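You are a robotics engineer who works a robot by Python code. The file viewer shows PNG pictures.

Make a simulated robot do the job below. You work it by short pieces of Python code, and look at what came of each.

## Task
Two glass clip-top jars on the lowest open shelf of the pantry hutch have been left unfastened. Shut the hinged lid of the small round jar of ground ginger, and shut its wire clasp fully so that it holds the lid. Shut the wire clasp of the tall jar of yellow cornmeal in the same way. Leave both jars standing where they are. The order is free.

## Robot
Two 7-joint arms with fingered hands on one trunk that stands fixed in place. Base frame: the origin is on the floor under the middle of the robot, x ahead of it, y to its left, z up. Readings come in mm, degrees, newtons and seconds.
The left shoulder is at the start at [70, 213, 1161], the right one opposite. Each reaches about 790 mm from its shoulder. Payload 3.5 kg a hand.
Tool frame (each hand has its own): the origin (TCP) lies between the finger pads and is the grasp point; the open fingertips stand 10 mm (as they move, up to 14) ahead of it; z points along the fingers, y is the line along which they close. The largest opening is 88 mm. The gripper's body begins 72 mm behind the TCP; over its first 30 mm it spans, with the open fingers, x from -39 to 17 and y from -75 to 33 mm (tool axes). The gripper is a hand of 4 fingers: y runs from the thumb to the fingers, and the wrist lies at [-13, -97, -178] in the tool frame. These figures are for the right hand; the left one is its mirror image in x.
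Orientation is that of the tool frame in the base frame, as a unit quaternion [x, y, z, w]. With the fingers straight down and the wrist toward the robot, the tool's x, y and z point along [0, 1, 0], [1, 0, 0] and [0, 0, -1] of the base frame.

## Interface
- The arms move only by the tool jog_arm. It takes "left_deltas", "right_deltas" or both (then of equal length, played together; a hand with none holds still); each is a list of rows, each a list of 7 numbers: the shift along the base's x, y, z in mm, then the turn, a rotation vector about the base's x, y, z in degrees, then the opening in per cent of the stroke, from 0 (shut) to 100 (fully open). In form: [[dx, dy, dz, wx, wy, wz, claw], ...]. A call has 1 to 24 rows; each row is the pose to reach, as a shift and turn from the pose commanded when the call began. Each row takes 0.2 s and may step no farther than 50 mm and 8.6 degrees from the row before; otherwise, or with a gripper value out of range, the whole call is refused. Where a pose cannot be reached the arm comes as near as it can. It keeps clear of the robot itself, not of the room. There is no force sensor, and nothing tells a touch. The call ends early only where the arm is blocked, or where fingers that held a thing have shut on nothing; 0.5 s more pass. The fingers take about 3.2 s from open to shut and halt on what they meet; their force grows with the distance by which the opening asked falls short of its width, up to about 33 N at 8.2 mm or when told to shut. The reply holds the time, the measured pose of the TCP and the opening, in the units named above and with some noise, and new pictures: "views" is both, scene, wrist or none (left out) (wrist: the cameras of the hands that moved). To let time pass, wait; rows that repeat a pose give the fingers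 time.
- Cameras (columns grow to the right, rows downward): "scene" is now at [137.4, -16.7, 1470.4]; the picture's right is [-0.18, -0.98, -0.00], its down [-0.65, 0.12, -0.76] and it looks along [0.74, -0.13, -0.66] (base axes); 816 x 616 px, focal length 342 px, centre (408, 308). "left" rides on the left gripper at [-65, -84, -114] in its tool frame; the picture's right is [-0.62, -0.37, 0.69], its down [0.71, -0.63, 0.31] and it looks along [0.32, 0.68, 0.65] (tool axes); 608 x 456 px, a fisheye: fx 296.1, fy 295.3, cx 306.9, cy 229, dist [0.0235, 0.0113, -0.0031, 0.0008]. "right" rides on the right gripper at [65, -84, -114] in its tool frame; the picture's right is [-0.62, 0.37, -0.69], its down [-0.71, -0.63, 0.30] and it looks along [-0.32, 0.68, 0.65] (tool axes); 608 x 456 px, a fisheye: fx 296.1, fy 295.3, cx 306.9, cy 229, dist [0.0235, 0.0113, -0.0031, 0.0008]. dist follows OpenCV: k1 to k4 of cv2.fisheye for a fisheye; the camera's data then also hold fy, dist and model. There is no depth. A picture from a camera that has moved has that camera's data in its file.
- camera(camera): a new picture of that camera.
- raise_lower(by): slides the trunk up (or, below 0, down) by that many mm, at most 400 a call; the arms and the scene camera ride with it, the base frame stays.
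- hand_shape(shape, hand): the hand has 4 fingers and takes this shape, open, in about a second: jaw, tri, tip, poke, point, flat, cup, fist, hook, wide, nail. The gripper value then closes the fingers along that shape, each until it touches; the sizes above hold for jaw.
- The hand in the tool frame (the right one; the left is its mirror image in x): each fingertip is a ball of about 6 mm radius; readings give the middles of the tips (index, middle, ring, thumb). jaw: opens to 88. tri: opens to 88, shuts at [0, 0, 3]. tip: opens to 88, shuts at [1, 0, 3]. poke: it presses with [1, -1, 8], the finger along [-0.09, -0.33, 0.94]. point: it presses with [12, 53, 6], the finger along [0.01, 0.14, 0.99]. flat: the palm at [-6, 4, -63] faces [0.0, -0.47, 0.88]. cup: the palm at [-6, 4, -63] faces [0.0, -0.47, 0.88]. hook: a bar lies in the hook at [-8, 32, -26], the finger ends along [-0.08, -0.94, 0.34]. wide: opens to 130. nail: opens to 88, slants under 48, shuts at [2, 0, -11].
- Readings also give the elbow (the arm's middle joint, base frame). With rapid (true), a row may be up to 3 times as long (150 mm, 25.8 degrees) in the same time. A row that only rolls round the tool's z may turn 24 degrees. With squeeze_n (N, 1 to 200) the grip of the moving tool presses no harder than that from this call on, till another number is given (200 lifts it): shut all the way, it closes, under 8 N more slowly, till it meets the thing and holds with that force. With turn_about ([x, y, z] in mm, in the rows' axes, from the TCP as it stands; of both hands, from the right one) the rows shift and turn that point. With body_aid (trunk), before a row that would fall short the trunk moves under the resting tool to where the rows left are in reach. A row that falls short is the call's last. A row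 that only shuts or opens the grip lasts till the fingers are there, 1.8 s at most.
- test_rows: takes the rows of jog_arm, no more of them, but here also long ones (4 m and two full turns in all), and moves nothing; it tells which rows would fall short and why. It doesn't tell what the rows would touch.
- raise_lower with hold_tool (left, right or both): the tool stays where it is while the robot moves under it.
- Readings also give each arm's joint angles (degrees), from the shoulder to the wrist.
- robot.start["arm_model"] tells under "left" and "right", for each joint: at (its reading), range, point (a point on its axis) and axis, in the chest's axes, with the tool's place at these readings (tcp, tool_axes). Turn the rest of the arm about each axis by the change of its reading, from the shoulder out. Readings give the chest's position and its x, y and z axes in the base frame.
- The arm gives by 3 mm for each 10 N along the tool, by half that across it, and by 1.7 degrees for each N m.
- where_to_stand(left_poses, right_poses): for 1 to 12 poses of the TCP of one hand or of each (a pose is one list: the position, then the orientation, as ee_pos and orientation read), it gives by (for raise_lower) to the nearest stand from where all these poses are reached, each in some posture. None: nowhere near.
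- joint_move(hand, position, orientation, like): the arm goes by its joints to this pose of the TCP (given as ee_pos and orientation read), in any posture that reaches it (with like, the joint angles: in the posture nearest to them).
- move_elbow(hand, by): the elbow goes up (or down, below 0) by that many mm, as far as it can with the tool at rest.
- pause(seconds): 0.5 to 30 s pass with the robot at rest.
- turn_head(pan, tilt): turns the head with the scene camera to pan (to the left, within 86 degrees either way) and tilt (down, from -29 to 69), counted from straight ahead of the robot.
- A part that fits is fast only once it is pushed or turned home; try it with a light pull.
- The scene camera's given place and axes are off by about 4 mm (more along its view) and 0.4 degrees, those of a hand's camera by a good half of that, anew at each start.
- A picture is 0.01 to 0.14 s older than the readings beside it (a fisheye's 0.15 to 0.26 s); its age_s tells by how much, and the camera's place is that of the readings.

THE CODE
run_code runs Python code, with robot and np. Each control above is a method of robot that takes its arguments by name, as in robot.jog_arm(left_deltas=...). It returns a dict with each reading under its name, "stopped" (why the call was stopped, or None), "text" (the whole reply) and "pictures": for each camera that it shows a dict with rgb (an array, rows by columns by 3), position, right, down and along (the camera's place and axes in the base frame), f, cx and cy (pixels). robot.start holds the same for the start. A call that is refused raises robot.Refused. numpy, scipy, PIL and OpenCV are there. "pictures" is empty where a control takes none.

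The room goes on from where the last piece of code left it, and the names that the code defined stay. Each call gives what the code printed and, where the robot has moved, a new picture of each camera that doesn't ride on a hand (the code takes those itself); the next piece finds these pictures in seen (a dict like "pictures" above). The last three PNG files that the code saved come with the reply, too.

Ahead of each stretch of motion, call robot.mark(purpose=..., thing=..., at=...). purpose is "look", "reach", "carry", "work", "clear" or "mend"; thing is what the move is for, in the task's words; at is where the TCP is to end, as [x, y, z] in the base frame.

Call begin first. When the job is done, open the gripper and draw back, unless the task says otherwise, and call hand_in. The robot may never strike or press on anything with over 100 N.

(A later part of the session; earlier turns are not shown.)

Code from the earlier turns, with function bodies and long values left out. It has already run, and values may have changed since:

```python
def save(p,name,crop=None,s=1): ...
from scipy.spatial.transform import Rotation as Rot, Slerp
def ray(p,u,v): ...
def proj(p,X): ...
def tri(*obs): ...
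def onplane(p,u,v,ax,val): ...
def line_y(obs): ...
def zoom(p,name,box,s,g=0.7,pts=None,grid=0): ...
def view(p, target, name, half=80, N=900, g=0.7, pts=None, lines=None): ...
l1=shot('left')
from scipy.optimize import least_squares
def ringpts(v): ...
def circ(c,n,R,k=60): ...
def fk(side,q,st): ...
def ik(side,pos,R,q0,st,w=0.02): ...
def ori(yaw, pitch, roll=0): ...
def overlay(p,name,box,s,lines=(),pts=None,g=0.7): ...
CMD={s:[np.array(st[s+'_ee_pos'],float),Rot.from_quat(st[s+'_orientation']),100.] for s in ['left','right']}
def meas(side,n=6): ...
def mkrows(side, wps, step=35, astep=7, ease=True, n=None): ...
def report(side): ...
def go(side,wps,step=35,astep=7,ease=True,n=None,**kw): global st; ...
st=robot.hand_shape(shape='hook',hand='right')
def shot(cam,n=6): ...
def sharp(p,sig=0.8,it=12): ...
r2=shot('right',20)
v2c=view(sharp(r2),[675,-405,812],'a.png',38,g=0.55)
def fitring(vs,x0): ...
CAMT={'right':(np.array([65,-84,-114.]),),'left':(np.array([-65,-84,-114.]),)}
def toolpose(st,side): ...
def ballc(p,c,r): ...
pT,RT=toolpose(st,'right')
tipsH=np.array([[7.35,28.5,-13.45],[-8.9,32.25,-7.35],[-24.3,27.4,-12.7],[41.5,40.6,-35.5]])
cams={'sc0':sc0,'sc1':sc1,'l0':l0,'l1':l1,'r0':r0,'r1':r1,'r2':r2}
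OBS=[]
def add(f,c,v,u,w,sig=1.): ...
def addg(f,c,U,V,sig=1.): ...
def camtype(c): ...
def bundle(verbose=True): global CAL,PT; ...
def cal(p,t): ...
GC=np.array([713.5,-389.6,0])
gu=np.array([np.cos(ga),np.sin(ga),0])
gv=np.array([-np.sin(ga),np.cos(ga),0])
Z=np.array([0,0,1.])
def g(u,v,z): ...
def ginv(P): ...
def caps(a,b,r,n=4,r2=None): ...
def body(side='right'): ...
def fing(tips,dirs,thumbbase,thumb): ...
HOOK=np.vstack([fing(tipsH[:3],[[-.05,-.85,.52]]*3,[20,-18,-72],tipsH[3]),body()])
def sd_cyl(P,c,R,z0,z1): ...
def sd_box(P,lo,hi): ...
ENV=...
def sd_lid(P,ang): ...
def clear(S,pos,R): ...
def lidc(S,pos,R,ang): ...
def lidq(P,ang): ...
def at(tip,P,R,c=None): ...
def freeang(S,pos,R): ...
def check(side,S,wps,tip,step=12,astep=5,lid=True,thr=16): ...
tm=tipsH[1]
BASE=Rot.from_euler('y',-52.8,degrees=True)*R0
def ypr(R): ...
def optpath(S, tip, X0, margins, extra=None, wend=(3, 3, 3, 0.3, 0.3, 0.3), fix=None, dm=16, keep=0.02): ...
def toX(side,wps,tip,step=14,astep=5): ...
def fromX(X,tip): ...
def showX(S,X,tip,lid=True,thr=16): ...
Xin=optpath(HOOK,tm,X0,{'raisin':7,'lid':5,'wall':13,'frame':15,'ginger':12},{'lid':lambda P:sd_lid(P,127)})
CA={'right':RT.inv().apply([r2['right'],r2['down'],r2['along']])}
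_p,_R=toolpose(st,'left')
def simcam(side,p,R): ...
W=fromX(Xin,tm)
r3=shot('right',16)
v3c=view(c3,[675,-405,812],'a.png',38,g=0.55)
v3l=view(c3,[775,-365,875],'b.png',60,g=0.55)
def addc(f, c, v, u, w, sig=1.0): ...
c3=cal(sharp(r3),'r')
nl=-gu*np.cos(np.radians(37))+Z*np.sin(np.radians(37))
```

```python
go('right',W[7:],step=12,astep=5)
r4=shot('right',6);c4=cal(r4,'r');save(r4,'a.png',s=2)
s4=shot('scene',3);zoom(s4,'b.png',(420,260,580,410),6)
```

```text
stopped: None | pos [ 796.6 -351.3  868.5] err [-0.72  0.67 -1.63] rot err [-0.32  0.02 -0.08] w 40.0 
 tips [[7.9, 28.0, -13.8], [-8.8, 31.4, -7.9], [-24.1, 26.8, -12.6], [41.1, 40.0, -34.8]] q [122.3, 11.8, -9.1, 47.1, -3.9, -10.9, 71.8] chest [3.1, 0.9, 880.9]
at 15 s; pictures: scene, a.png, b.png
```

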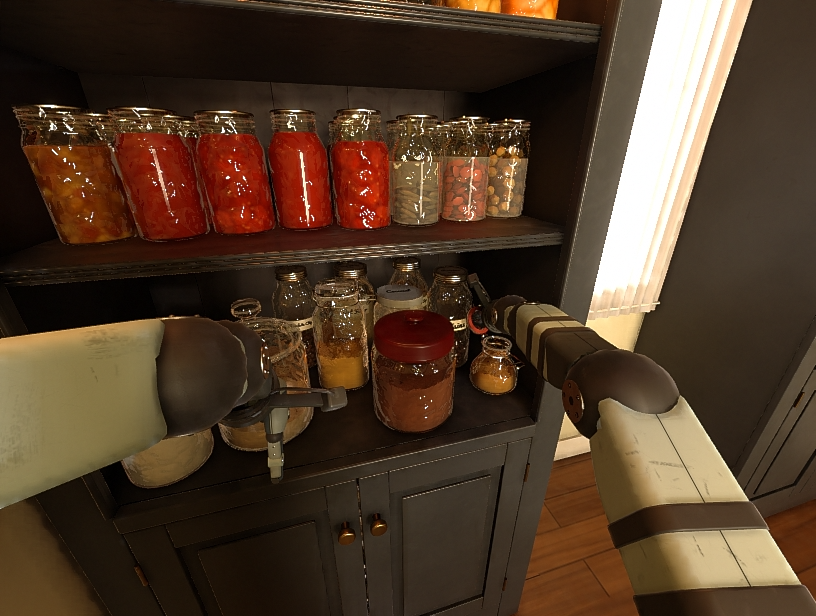

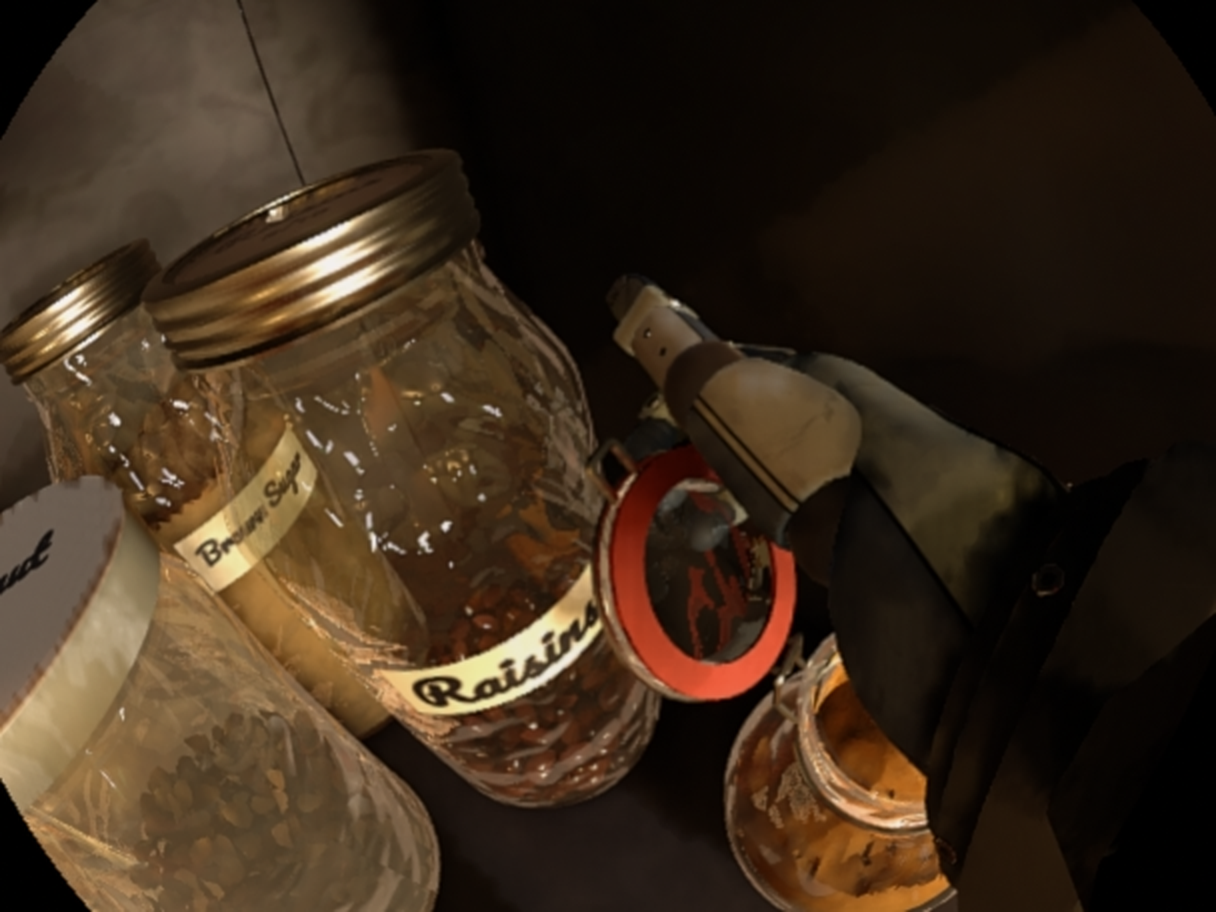

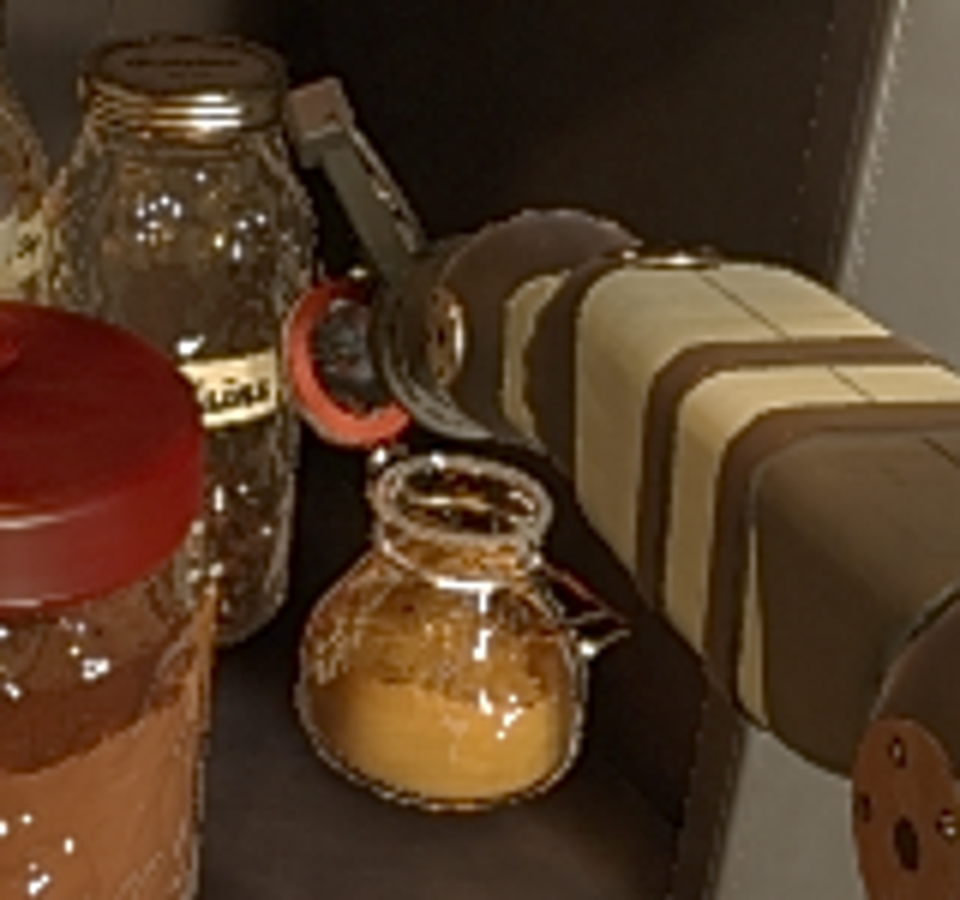

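```python
angs=[120,110,100,90,80,70,60,50,40,30,20,10,0]
tipidx=[0,9,18];distal=[0,1,9,10,18,19];other=[i for i in range(len(HOOK)) if i not in distal]
def lidpt(s,v,h,ang):
    a=np.radians(ang);s=s+36.5;return g(36.9-s*np.cos(a)+h*np.sin(a),v,844+s*np.sin(a)+h*np.cos(a))
X0=np.array([Xin[-1]]+[np.r_[lidpt(10,-25*a/127,18,a),-15,27,30+42*a/127] for a in angs])
sc_=np.array([1,1,1,2.5,2.5,1.2])
def res(x):
    X=np.vstack([X0[0],x.reshape(-1,6)]);out=[]
    Rm=(Rot.from_euler('ZYX',X[1:,3:],degrees=True)*BASE).as_matrix()
    P=(np.einsum('nij,kj->nki',Rm,HOOK[:,:3]-tm)+X[1:,None,:3]);Pf=P.reshape(-1,3)
    for k,f in ENV.items():
        d=(f(Pf).reshape(len(angs),-1)-HOOK[:,3]);m={'raisin':7,'ginger':6}.get(k,15)
        out.append(np.sqrt((np.maximum(0,m-d)**2).sum(1)+1e-9)*1.5)
    for i,a in enumerate(angs):
        d=sd_lid(P[i],a)-HOOK[:,3];q=lidq(P[i][tipidx],a)
        out.append([2*(q[:,2].min()-15),2*np.sqrt((np.maximum(0,3-d[other])**2).sum()+1e-9),0.4*(q[:,0].mean()-12),0.15*q[:,1].mean()])
    out+=[(np.diff(X,2,axis=0)*sc_).ravel()*0.4,((X-X0)[:,3:]*0.1).ravel()]
    return np.concatenate(out)
s=least_squares(res,X0[1:].ravel(),max_nfev=50);Xc=np.vstack([X0[0],s.x.reshape(-1,6)])
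for a,x,(p,R,c) in zip([127]+angs,Xc,fromX(Xc,tm)):
    d=lidc(HOOK,p,R,a)
    print(a,ginv(x[:3]).round(),x[3:].round(),{k:v for k,v in clear(HOOK,p,R).items() if v<16},d[distal].min().round(1),d[other].min().round(1),lidq(R.apply(tipsH[:3])+p,a).round().tolist())
```

```text
127 [ 86. -28. 865.] [-11.  27.  72.] {'raisin': 6.5, 'frame': 14.8} 3.8 3.6 [[25.0, -24.0, 19.0], [10.0, -28.0, 27.0], [-6.0, -24.0, 22.0]]
120 [ 81. -28. 874.] [-12.  27.  63.] {'raisin': 9.0, 'frame': 14.8} -1.9 2.7 [[28.0, -22.0, 18.0], [11.0, -28.0, 23.0], [-4.0, -26.0, 15.0]]
110 [ 78. -26. 880.] [-12.  28.  56.] {'raisin': 9.7, 'frame': 15.2} -1.7 2.9 [[28.0, -19.0, 25.0], [12.0, -26.0, 26.0], [-1.0, -26.0, 15.0]]
100 [ 74. -24. 886.] [-12.  28.  51.] {'raisin': 10.9, 'frame': 15.0} -1.1 2.9 [[27.0, -16.0, 31.0], [11.0, -24.0, 29.0], [1.0, -25.0, 15.0]]
90 [ 68. -21. 891.] [-12.  29.  46.] {'raisin': 11.9, 'frame': 15.0} -0.3 2.8 [[25.0, -12.0, 36.0], [11.0, -21.0, 31.0], [4.0, -23.0, 15.0]]
80 [ 60. -17. 895.] [-12.  29.  44.] {} 0.2 2.7 [[23.0, -7.0, 40.0], [10.0, -17.0, 32.0], [7.0, -19.0, 15.0]]
70 [ 51. -11. 898.] [-13.  29.  43.] {} 0.0 3.0 [[20.0, -1.0, 42.0], [9.0, -11.0, 32.0], [9.0, -14.0, 15.0]]
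60 [ 42.  -7. 899.] [-13.  29.  42.] {} -0.0 4.4 [[17.0, 3.0, 43.0], [8.0, -7.0, 32.0], [11.0, -10.0, 15.0]]
50 [ 32.  -4. 898.] [-14.  28.  41.] {} -0.0 5.8 [[14.0, 6.0, 44.0], [8.0, -4.0, 31.0], [13.0, -7.0, 15.0]]
40 [ 22.  -3. 895.] [-14.  28.  40.] {} -0.0 7.0 [[12.0, 8.0, 43.0], [8.0, -3.0, 30.0], [16.0, -5.0, 15.0]]
30 [ 13.  -2. 890.] [-15.  27.  39.] {'frame': 15.9} 0.0 8.2 [[9.0, 9.0, 42.0], [8.0, -2.0, 28.0], [18.0, -5.0, 15.0]]
20 [  4.  -2. 883.] [-16.  27.  37.] {'frame': 15.2} 0.0 9.2 [[6.0, 10.0, 39.0], [8.0, -2.0, 26.0], [21.0, -5.0, 15.0]]
10 [ -3.  -2. 874.] [-17.  26.  35.] {'frame': 15.0} -0.0 9.8 [[4.0, 10.0, 36.0], [8.0, -2.0, 23.0], [23.0, -5.0, 15.0]]
0 [ -9.  -2. 864.] [-18.  26.  33.] {'frame': 15.0, 'ginger': 11.1} 0.1 10.2 [[3.0, 10.0, 32.0], [10.0, -2.0, 20.0], [26.0, -5.0, 15.0]]
at 15 s; pictures: none, as the robot has not moved
```

```python
Wc=fromX(Xc,tm)
robot.mark(purpose='work',thing='hinged lid of the ginger jar',at=Wc[-1][0].round().tolist())
go('right',Wc[1:8],step=8,astep=5)
r5=shot('right',6);c5=cal(r5,'r');save(r5,'a.png',s=2)
s5=shot('scene',3);zoom(s5,'b.png',(420,260,580,410),6)
```

```text
stopped: None | pos [ 742.7 -350.5  891.1] err [0.89 0.45 0.43] rot err [ 0.08 -0.03 -0.05] w 40.0 
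 tips [[7.9, 28.0, -13.8], [-8.8, 31.4, -7.9], [-24.1, 26.8, -12.6], [41.1, 40.0, -34.8]] q [134.5, 3.7, -24.1, 65.1, -13.1, -7.5, 53.6] chest [3.4, 0.2, 882.1]
at 18 s; pictures: scene, a.png, b.png
```

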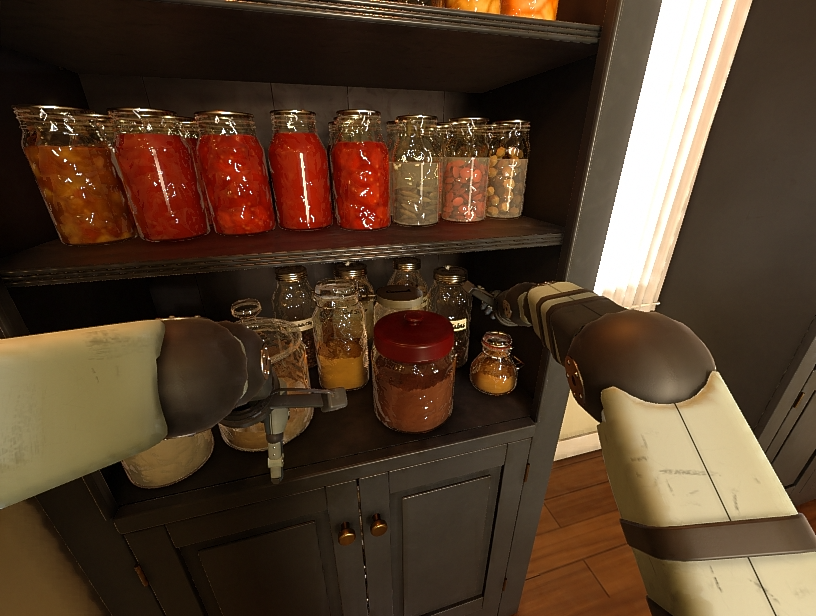

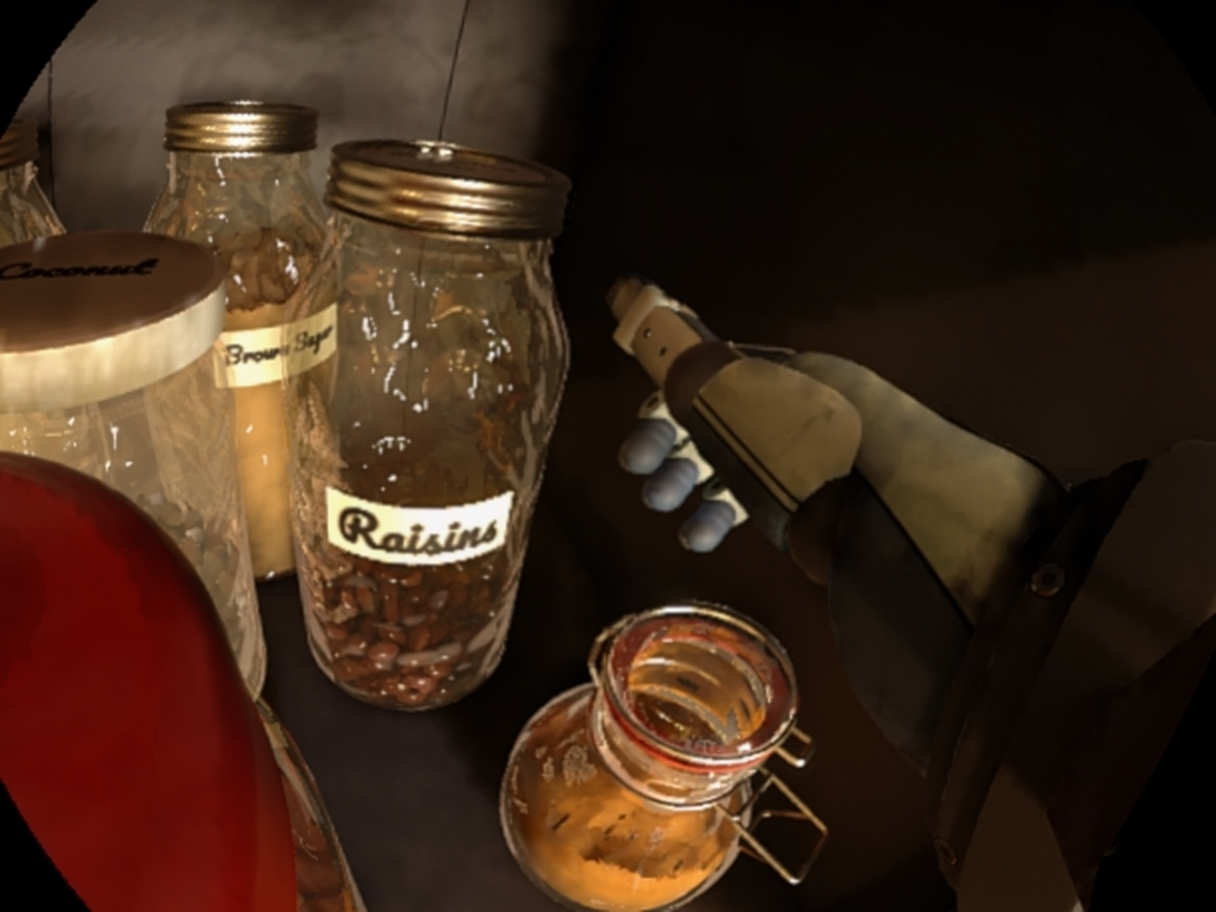

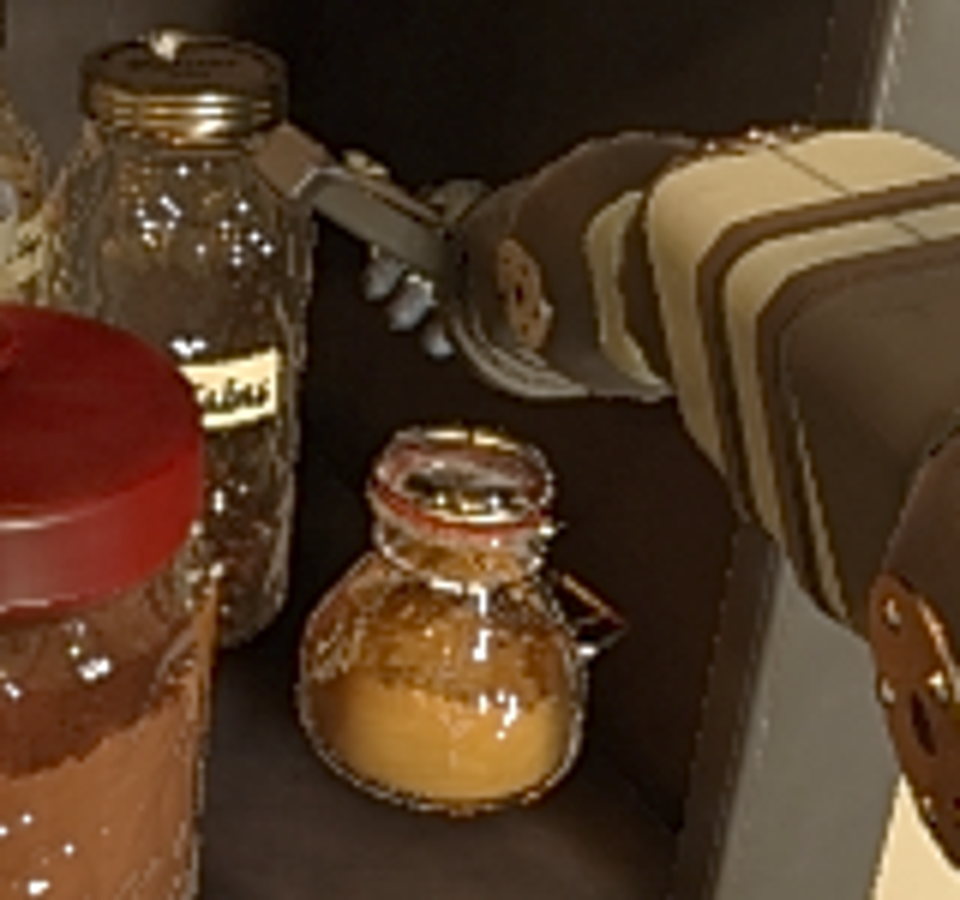

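```python
r5=shot('right',16);c5=cal(sharp(r5),'r')
P_=PT
v5c=view(c5,g(-40,0,828),'a.png',42,g=0.6,pts=[PT[k] for k in ['far','near','farroot','nearroot','tabfar','tabnear']]+[g(-40,1,845)])
v5j=view(c5,g(-10,0,835),'b.png',62,g=0.6,lines=[circ(g(-1,1,842),Z,30)])
print(ginv(c5['position']))
```

```text
[-22.54 123.39 995.93]
at 18 s; pictures: a.png, b.png
```

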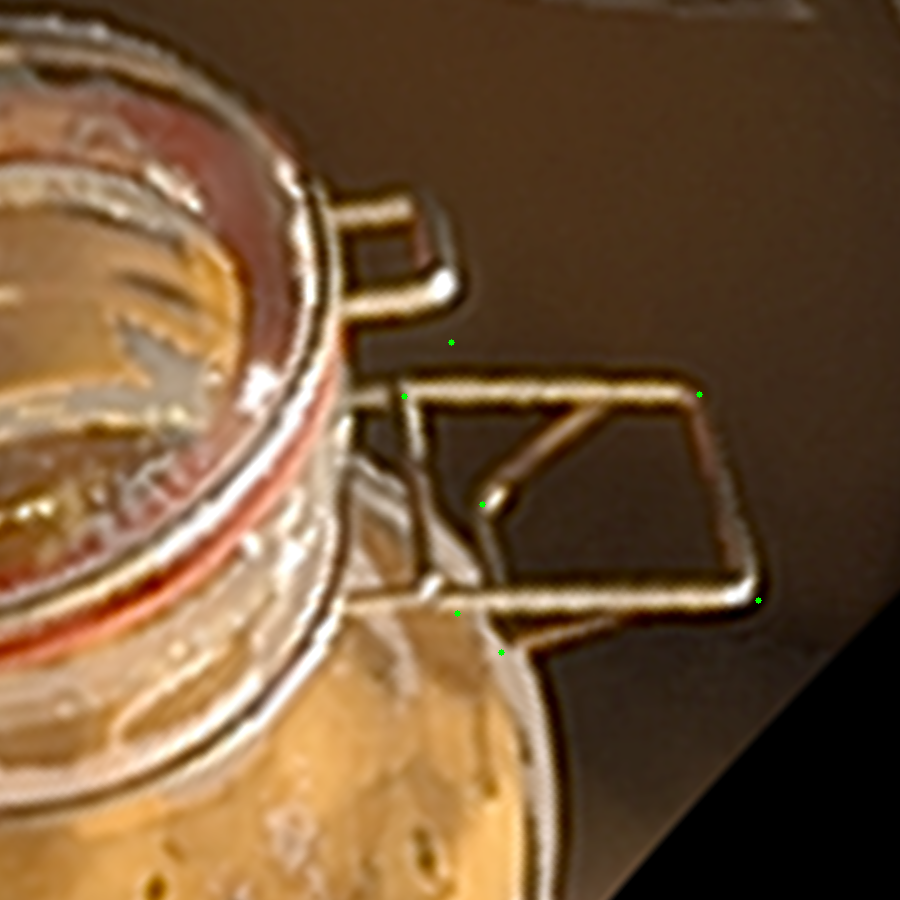

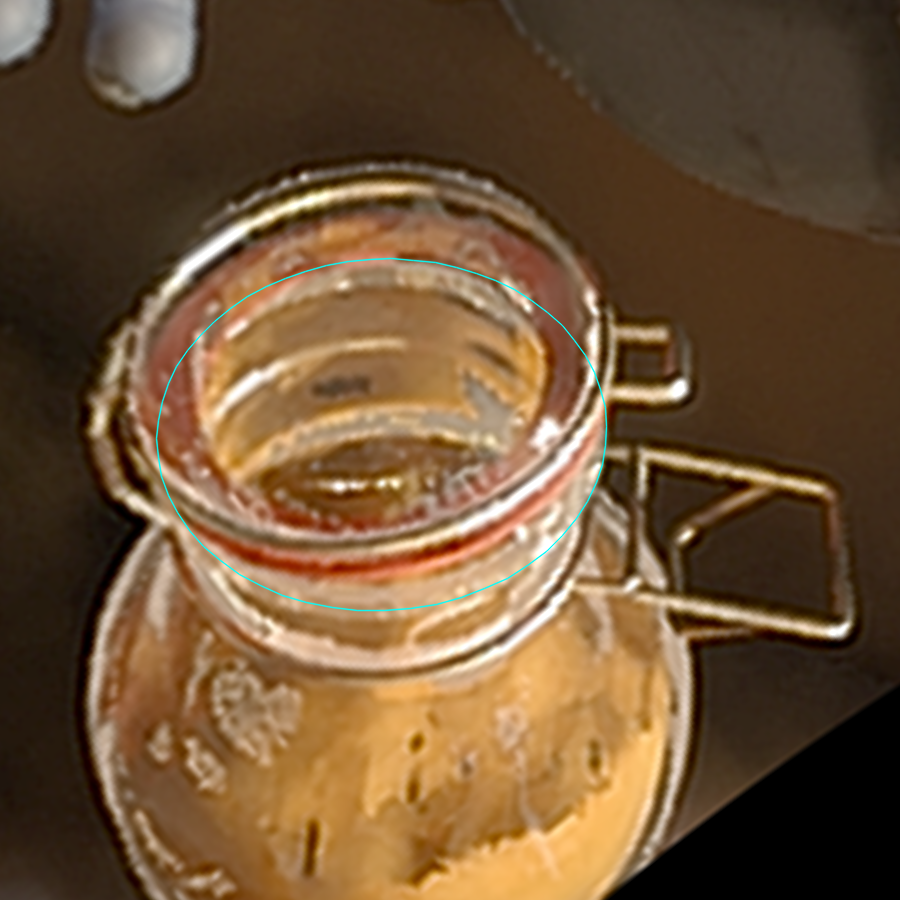

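```python
cams['r5']=r5
for f,v,u,w,s in [('far',v5c,695,392,.7),('near',v5c,753,598,.7),('farroot',v5c,408,390,.7),('nearroot',v5c,428,600,.7),('tabfar',v5c,485,503,1),('tabnear',v5c,505,648,1.5),('tgnear',v5c,449,293,.7),('tgfar',v5c,430,200,.7)]: addc(f,'r5',v,u,w,s)
add('label','r5',r5,326/2,487/2,1);add('label','r3',r3,300/2,380/2,1);add('raisin','r5',r5,451/2,167/2,1.5);add('raisin','r3',r3,484/2,145/2,1.5)
cams['r4']=r4
add('label','r4',r4,383/2,669/2,1);add('raisin','r4',r4,305/2,212/2,2)
bundle(False);print(CAL)
for f in ['far','near','farroot','nearroot','tabfar','tabnear','ring','tongue','hinge','mouth','raisin']: print(f,ginv(PT[f]))
c5=cal(sharp(r5),'r');v5c=view(c5,g(-40,0,828),None,42)
def onv(o,d,v): return o+d*((v-(o-GC)@gv)/(d@gv))
def obsray(f,c):
    d=[o[2] for o in OBS if o[0]==f and o[1]==c][0];p=cams[c];A=np.array([p['right'],p['down'],p['along']]).T
    return cal(p,c[0])['position'],Rot.from_rotvec(A@CAL[c[0]][3:],degrees=True).apply(d)
for hw in (4,5,6,7): print(hw,ginv(onv(*obsray('tgnear','r5'),1.5+hw)),ginv(onv(*obsray('tgfar','r5'),1.5-hw)))
s5=shot('scene',8);cs5=cal(s5,'s')
Lm=[circ(g(-1,1.5,852),Z,30),circ(g(-1,1.5,824),Z,29)]
view(c5,g(-10,0,835),'b.png',62,g=0.6,lines=Lm);view(cs5,g(-10,0,835),'c.png',62,g=0.6,lines=Lm)
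```

```text
{'s': array([-0.85,  1.79,  0.64,  0.1 , -0.09,  0.03]), 'l': array([ 0.41, -0.21, -2.05, -0.  ,  0.06, -0.12]), 'r': array([-0.33,  2.19, -3.15, -0.  , -0.01,  0.2 ])}
far [-67.32 -11.5  816.  ]
near [-67.59  14.08 816.74]
farroot [-37.28 -10.07 823.09]
nearroot [-37.08  12.76 821.02]
tabfar [-44.59  -5.75 808.95]
tabnear [-43.94  10.59 806.85]
ring [ 57.41   0.33 872.18]
tongue [ 82.07   0.91 903.67]
hinge [ 35.05   2.85 844.39]
mouth [ -1.43   1.5  839.76]
raisin [143.51  10.99 967.66]
4 [-39.28   5.5  855.74] [-38.81  -2.5  858.47]
5 [-39.14   6.5  856.93] [-38.94  -3.5  857.39]
6 [-38.99   7.5  858.11] [-39.07  -4.5  856.3 ]
7 [-38.85   8.5  859.29] [-39.2   -5.5  855.21]
at 18 s; pictures: b.png, c.png
```

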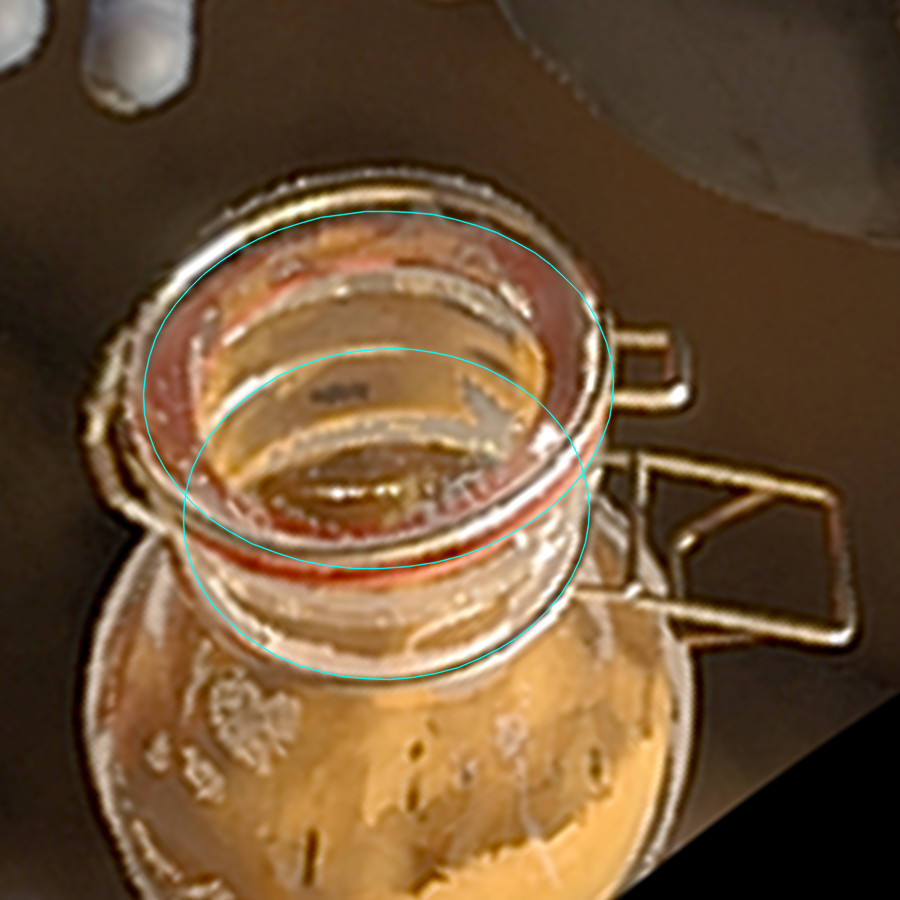

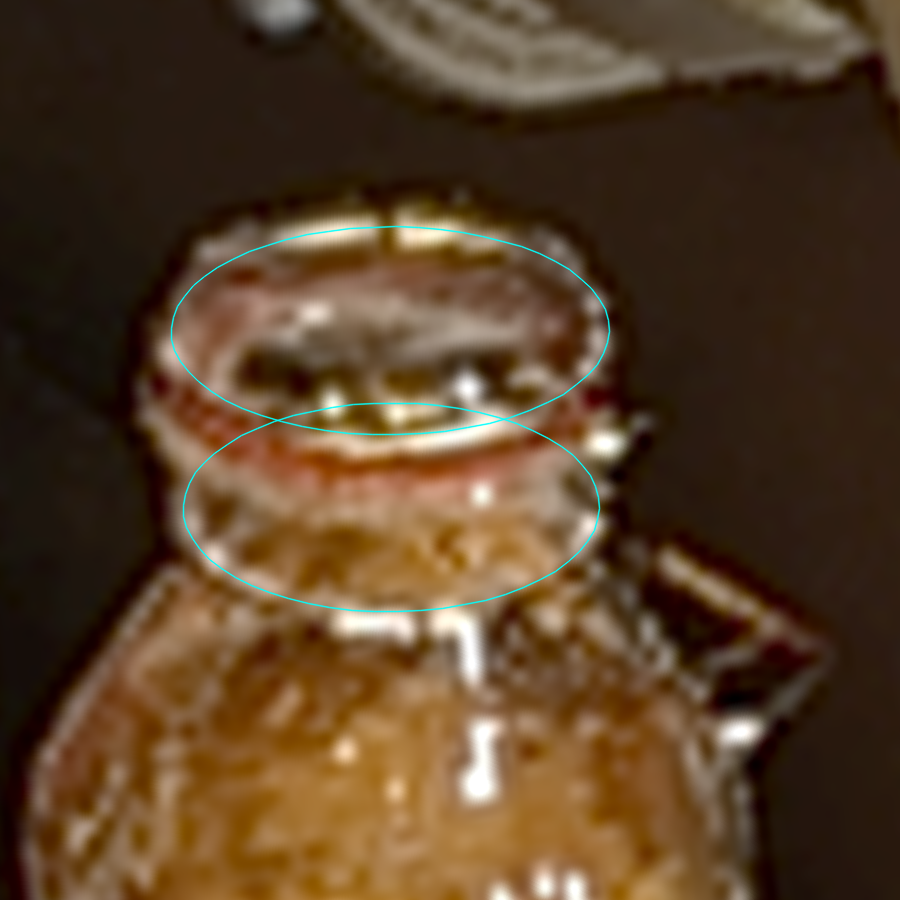

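```python
tp=np.array([12,53,6.])
POINT=np.vstack([caps(tp,[12,49,-24],6,5,7.5),caps([12,49,-24],[11,25,-55],7.5,4,8)]+[np.vstack([caps([x,-5,-35],[x,20,-18],6,4,8),caps([x,20,-18],[x,25,-55],8,4)]) for x in (-9,-27)]+[caps([8,-10,-18],[10,-25,-70],9,5,13),body()])
PV=np.array([-37,1.5,822.])
def looppt(phi,rho,perp,v=0):
    a=np.radians(phi);return g(PV[0]-rho*np.cos(a)-perp*np.sin(a),PV[1]+v,PV[2]+rho*np.sin(a)-perp*np.cos(a))
ENV['ginger']=lambda P:np.minimum.reduce([sd_cyl(P,GC,32,725,858),sd_cyl(P,GC,52,725,775),np.linalg.norm(P-g(0,0,770),axis=1)-52])
for yaw in (-35,-45,-55,-65):
  for pitch in (5,20):
    for roll in (30,60,90):
        R=ori(yaw,pitch,roll);m={}
        for phi,rho in [(-20,30),(10,29),(40,30),(70,31),(98,34)]:
            c=clear(POINT,*at(tp,looppt(phi,rho,7,2),R)[:2])
            for k in c: m[k]=min(m.get(k,99),c[k])
        p=at(tp,looppt(-20,30,7),R)[0];q,e=ik('right',p,R,np.array(st['right_joint angles']),st)
        d=R.apply([0.01,.14,.99])
        print(yaw,pitch,roll,{k:v for k,v in m.items() if v<25},q.round(),round(e,1),'fdir',np.array([d@gu,d@gv,d[2]]))
```

```text
-35 5 30 {'frame': -7.9, 'ginger': 1.4} [123. -15. -20. 106.  41.  40.  92.] 0.0 fdir [ 0.68 -0.55 -0.49]
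-35 5 60 {'frame': 3.8, 'ginger': 1.4} [124. -10. -12. 104.  47.  41. 117.] 0.0 fdir [ 0.83 -0.46 -0.31]
-35 5 90 {'frame': 4.2, 'ginger': 1.4} [125.  -4.  -3. 101.  52.  43. 141.] 0.0 fdir [ 0.89 -0.44 -0.07]
-35 20 30 {'frame': -5.5, 'ginger': 1.4} [135. -14. -23. 107.  15.  26.  71.] 0.0 fdir [ 0.59 -0.42 -0.69]
-35 20 60 {'frame': 6.1, 'ginger': 1.4} [136.  -9. -15. 106.  23.  27.  98.] 0.0 fdir [ 0.77 -0.37 -0.52]
-35 20 90 {'frame': 4.5, 'ginger': 1.4} [137.  -4.  -7. 104.  30.  26. 124.] 0.0 fdir [ 0.87 -0.4  -0.29]
-45 5 30 {'red': 2.5, 'frame': 0.8, 'ginger': 1.4} [119. -23. -23. 100.  44.  22.  98.] 0.0 fdir [ 0.57 -0.65 -0.49]
-45 5 60 {'red': 15.8, 'frame': 13.0, 'ginger': 1.4} [119. -19. -16.  97.  49.  23. 125.] 0.0 fdir [ 0.74 -0.6  -0.31]
-45 5 90 {'frame': 11.3, 'ginger': 1.4} [120. -15. -10.  94.  54.  24. 149.] 0.0 fdir [ 0.8  -0.59 -0.07]
-45 20 30 {'red': 7.5, 'frame': 4.6, 'ginger': 1.4} [132. -20. -22. 102.  24.  13.  83.] 0.0 fdir [ 0.51 -0.51 -0.69]
-45 20 60 {'red': 19.2, 'frame': 12.5, 'ginger': 1.4} [132. -16. -15. 100.  31.  13. 109.] 0.0 fdir [ 0.69 -0.5  -0.52]
-45 20 90 {'frame': 10.9, 'ginger': 1.4} [132. -11.  -8.  97.  38.  13. 135.] 0.0 fdir [ 0.78 -0.55 -0.29]
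-55 5 30 {'red': -22.5, 'frame': 9.2, 'ginger': 1.4} [117. -23. -19.  91.  51.   7.  95.] 0.0 fdir [ 0.45 -0.74 -0.49]
-55 5 60 {'red': -17.3, 'frame': 18.3, 'ginger': 1.4} [115. -23. -18.  87.  52.   6. 124.] 0.0 fdir [ 0.62 -0.72 -0.31]
-55 5 90 {'red': 2.7, 'frame': 16.3, 'ginger': 1.4} [115. -19. -12.  82.  58.   8. 148.] 0.0 fdir [ 0.69 -0.72 -0.07]
-55 20 30 {'red': -24.1, 'frame': 13.6, 'ginger': 1.4} [128. -23. -22.  94.  31.  -2.  88.] 0.0 fdir [ 0.41 -0.59 -0.69]
-55 20 60 {'red': 0.3, 'frame': 18.8, 'ginger': 1.4} [127. -19. -15.  91.  38.  -2. 114.] 0.0 fdir [ 0.6  -0.61 -0.52]
-55 20 90 {'red': 8.4, 'frame': 16.4, 'ginger': 1.4} [127. -15.  -8.  86.  45.  -1. 138.] 0.0 fdir [ 0.68 -0.68 -0.29]
-65 5 30 {'red': -56.6, 'frame': 17.5, 'ginger': 1.4} [111. -23. -20.  78.  57.  -8.  90.] 0.0 fdir [ 0.32 -0.81 -0.49]
-65 5 60 {'red': -37.6, 'frame': 22.8, 'shelf': 24.9, 'ginger': 1.4} [109. -23. -21.  73.  58. -10. 119.] 0.0 fdir [ 0.49 -0.81 -0.31]
-65 5 90 {'red': -26.4, 'frame': 21.0, 'shelf': 24.2, 'ginger': 1.4} [107. -19. -15.  66.  64.  -7. 141.] 0.0 fdir [ 0.55 -0.83 -0.07]
-65 20 30 {'red': -38.2, 'frame': 22.0, 'ginger': 1.4} [122. -23. -21.  82.  39. -17.  88.] 0.0 fdir [ 0.3  -0.66 -0.69]
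-65 20 60 {'red': -32.0, 'frame': 22.5, 'ginger': 1.4} [121. -21. -17.  78.  44. -17. 114.] 0.0 fdir [ 0.48 -0.71 -0.52]
-65 20 90 {'red': -18.3, 'frame': 20.7, 'ginger': 1.4} [119. -16. -10.  71.  53. -15. 137.] 0.0 fdir [ 0.55 -0.78 -0.29]
at 18 s; pictures: none, as the robot has not moved
```

```python
def sd_loop(P,phi):
    q=ginv(P)-PV;a=np.radians(phi)
    s=-q[:,0]*np.cos(a)+q[:,2]*np.sin(a);h=-q[:,0]*np.sin(a)-q[:,2]*np.cos(a)
    Q=np.c_[s,q[:,1],h]
    return np.minimum(sd_box(Q,[0,-13,-1],[32,13,1]),sd_box(Q,[8,-10,0],[15,10,13]))
Rp=ori(-47,18,70)
X0=toX('right',[at(tp,g(-50,20,885),ori(-33,22,58)),at(tp,g(-84,24,822),ori(-45,18,70))],tp,step=18,astep=6)
Xt=optpath(HOOK,tp,X0,{'raisin':7,'loop':10,'frame':15,'ginger':12},{'loop':lambda P:sd_loop(P,-10)})
for i,(x,(p,R,c)) in enumerate(zip(Xt,fromX(Xt,tp))):
    print(i,ginv(x[:3]).round(),x[3:].round(),{k:v for k,v in clear(HOOK,p,R).items() if v<22},{k:v for k,v in clear(POINT,p,R).items() if v<22},[(sd_loop(R.apply(S[:,:3])+p,-10)-S[:,3]).min().round(1) for S in (HOOK,POINT)])
Wt=fromX(Xt,tp)
print(robot.test_rows(right_deltas=mkrows('right',Wt[1:],22,6)[0])['text'])
```

```text
0 [ 72. -15. 905.] [-13.  29.  42.] {'frame': 21.0} {'raisin': 17.6, 'frame': 21.0} [np.float64(88.1), np.float64(79.4)]
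1 [ 55.  -9. 901.] [-18.  28.  45.] {} {} [np.float64(74.2), np.float64(68.7)]
2 [ 38.  -3. 897.] [-23.  28.  48.] {'ginger': 18.3} {'ginger': 17.1} [np.float64(61.5), np.float64(57.5)]
3 [ 21.   3. 892.] [-28.  28.  52.] {'ginger': 11.9} {'ginger': 12.5} [np.float64(50.9), np.float64(49.7)]
4 [  5.   8. 885.] [-33.  28.  55.] {'ginger': 11.9} {'ginger': 18.5} [np.float64(43.6), np.float64(45.6)]
5 [-11.  12. 877.] [-37.  27.  59.] {'ginger': 12.0} {'ginger': 12.7} [np.float64(40.0), np.float64(44.8)]
6 [-26.  16. 867.] [-42.  26.  62.] {'ginger': 21.3} {'ginger': 3.2} [np.float64(36.9), np.float64(39.7)]
7 [-41.  19. 857.] [-47.  25.  66.] {} {'ginger': 6.7} [np.float64(33.5), np.float64(28.2)]
8 [-55.  21. 846.] [-52.  24.  70.] {'frame': 20.3} {'ginger': 20.9} [np.float64(29.4), np.float64(20.2)]
9 [-69.  23. 834.] [-56.  23.  74.] {'red': 19.3, 'frame': 15.0} {'red': 19.3} [np.float64(31.2), np.float64(12.5)]
10 [-84.  24. 822.] [-61.  22.  78.] {'red': 17.4, 'frame': 14.4} {'red': 17.4, 'frame': 16.2} [np.float64(37.3), np.float64(12.7)]
every row is in reach
right fingertips at the last pose, as now bent (base frame): [[617.0, -365.0, 827.0], [615.0, -366.0, 810.0], [607.0, -357.0, 799.0], [606.0, -377.0, 866.0]]
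at 18 s; pictures: scene
```

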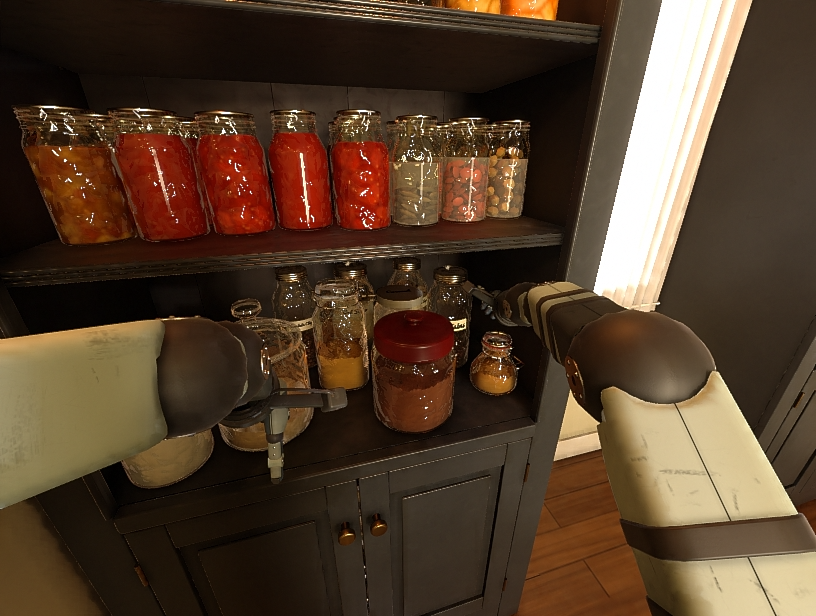

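```python
p,R,_=CMD['right']
sweep=np.array([[0,-50,1,7],[0,-7,3,7],[25,0,0,7],[35,20,-10,7],[10,55,0,7],[12,60,0,7],[-9,6,3,7],[-23,6,0,7],[-23,-5,-10,7.]])
c=clear(sweep,p,R);print(c)
assert min(c.values())>8
robot.mark(purpose='reach',thing='wire clasp of the ginger jar',at=at(tp,looppt(-20,30,7,2),Rp)[0].round().tolist())
st=robot.hand_shape(shape='point',hand='right');report('right')
r6=shot('right',4);c6=cal(r6,'r');pT,RT=toolpose(st,'right')
overlay(c6,'a.png',(200,100,560,456),3,[ballc(c6,t,6) for t in RT.apply(st['right_fingertips'])+pT],g=0.55);
```

```text
{'red': 32.5, 'raisin': 20.1, 'frame': 120.5, 'wall': 57.7, 'upper': 150.4, 'shelf': 138.3, 'oat': 88.0, 'flour': 307.7, 'ginger': 13.6}
stopped: None | pos [ 742.8 -350.4  891. ] err [0.99 0.55 0.33] rot err [ 0.15 -0.03  0.13] w 0.0 
 tips [[11.9, 55.0, -1.4], [-8.0, -7.1, -43.3], [-20.1, -7.3, -48.7], [15.4, 28.0, -22.6]] q [134.5, 3.7, -24.1, 65.0, -13.1, -7.6, 53.6] chest [3.4, 0.2, 882.1]
at 19 s; pictures: scene, a.png
```

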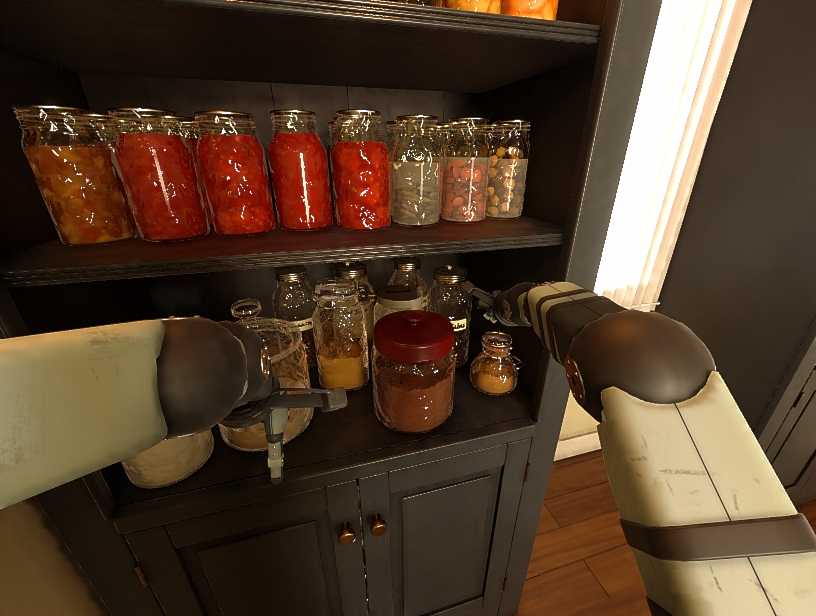

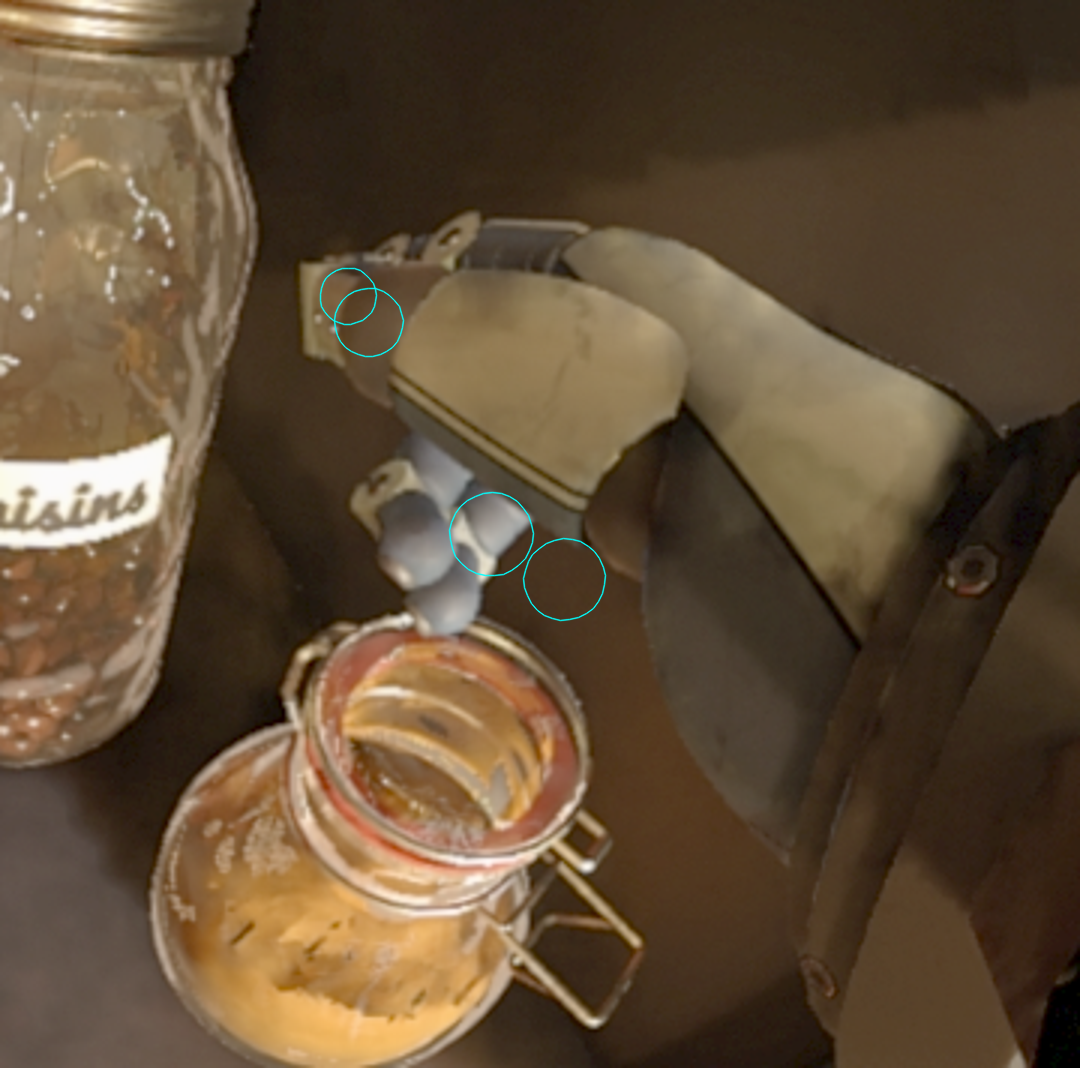

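```python
tp=np.array([12,53.5,-0.5])
POINT=np.vstack([caps(tp,[12,48,-30],6,5,7.5),caps([12,48,-30],[11,25,-55],7.5,4,8)]+[np.vstack([caps([x*0.8,-7,-45],[x*.9,-7,-30],6,3,7),caps([x*.9,-7,-30],[x,10,-19],7,3,8),caps([x,10,-19],[x,25,-55],8,4)]) for x in (-9,-27)]+[caps([15.4,28,-22.6],[16,5,-25],6,4,9),caps([16,5,-25],[12,-18,-70],10,5,13),body()])
X0=toX('right',[at(tp,g(-50,22,880),ori(-35,22,60)),at(tp,g(-84,22,830),ori(-48,18,70)),at(tp,g(-78,14,803),ori(-49,16,70))],tp,step=16,astep=6)
Xt=optpath(POINT,tp,X0,{'raisin':7,'loop':9,'frame':13,'ginger':12},{'loop':lambda P:sd_loop(P,-10)},wend=(3,3,3,1,1,1))
for i,(x,(p,R,c)) in enumerate(zip(Xt,fromX(Xt,tp))):
    print(i,ginv(x[:3]).round(),x[3:].round(),{k:v for k,v in clear(POINT,p,R).items() if v<22},(sd_loop(R.apply(POINT[:,:3])+p,-10)-POINT[:,3]).min().round(1))
Wt=fromX(Xt,tp)
print(robot.test_rows(right_deltas=mkrows('right',Wt[1:],22,6)[0])['text'])
```

```text
0 [ 68. -16. 910.] [-13.  29.  42.] {'raisin': 21.6, 'frame': 21.0} 77.4
1 [ 48.  -9. 905.] [-16.  28.  44.] {'ginger': 19.0} 62.2
2 [ 28.  -2. 899.] [-20.  27.  46.] {'ginger': 12.0} 50.2
3 [  8.   5. 892.] [-23.  26.  49.] {'ginger': 16.6} 44.1
4 [-10.  11. 884.] [-26.  25.  51.] {'frame': 21.8, 'ginger': 20.4} 43.8
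5 [-28.  16. 876.] [-29.  24.  53.] {'frame': 20.3, 'ginger': 12.0} 45.0
6 [-43.  20. 867.] [-33.  23.  56.] {'ginger': 11.9} 38.5
7 [-56.  24. 856.] [-36.  22.  58.] {} 31.4
8 [-67.  26. 846.] [-39.  20.  60.] {'frame': 21.5} 23.7
9 [-75.  26. 835.] [-42.  19.  63.] {'frame': 17.5} 15.6
10 [-80.  24. 824.] [-45.  18.  65.] {'frame': 15.1} 10.2
11 [-81.  21. 813.] [-49.  17.  67.] {'frame': 13.0} 8.3
12 [-78.  15. 803.] [-52.  16.  70.] {'frame': 11.7} 9.6
every row is in reach
right fingertips at the last pose, as now bent (base frame): [[634.0, -404.0, 803.0], [600.0, -335.0, 796.0], [589.0, -333.0, 786.0], [622.0, -373.0, 811.0]]
at 19 s; pictures: scene
```

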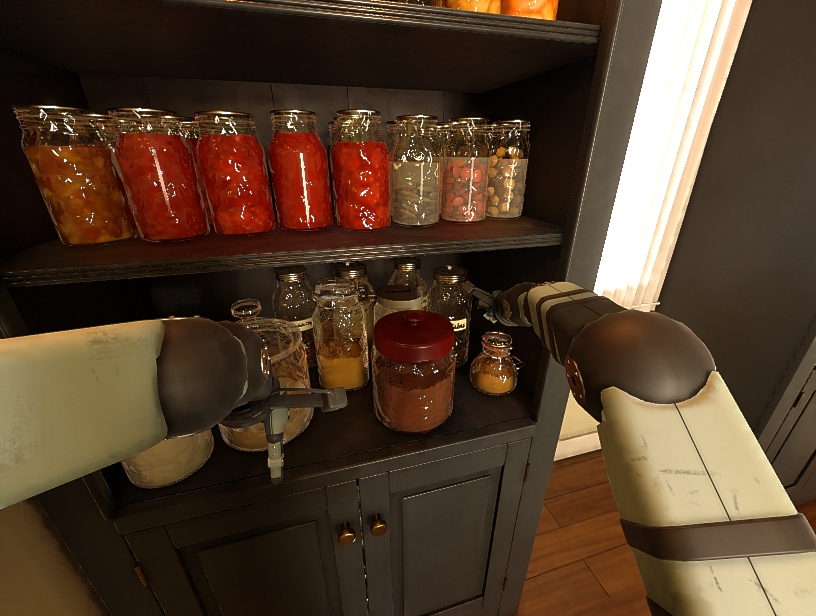

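```python
go('right',Wt[1:],step=18,astep=5)
r7=shot('right',10);c7=cal(sharp(r7),'r');pT,RT=toolpose(st,'right')
def loopline(phi):
    return [np.array([looppt(phi,0,0,12),looppt(phi,31,0,12),looppt(phi,31,0,-12),looppt(phi,0,0,-12),looppt(phi,0,0,12)]),np.array([looppt(phi,22,0,11),looppt(phi,9.7,12.7,8),looppt(phi,9.7,12.7,-8),looppt(phi,22,0,-11)])]
save(r7,'a.png',s=2)
view(c7,g(-50,0,825),'b.png',50,g=0.55,lines=loopline(-10.5)+[ballc(c7,RT.apply(tp)+pT,6)])
s7=shot('scene',4);view(cal(s7,'s'),g(-50,0,825),'c.png',110,g=0.6);
```

```text
stopped: None | pos [ 639.  -350.5  786. ] err [-1.61  0.8  -0.36] rot err [ 0.2  -0.08  0.01] w 80.9 
 tips [[11.5, 52.4, -0.1], [-7.8, -6.4, -48.2], [-21.1, -7.9, -53.1], [14.5, 26.5, -23.2]] q [128.4, -10.2, -0.2, 95.5, 54.4, 12.8, 120.8] chest [3.4, 0.7, 882.2]
at 23 s; pictures: scene, a.png, b.png, c.png
```

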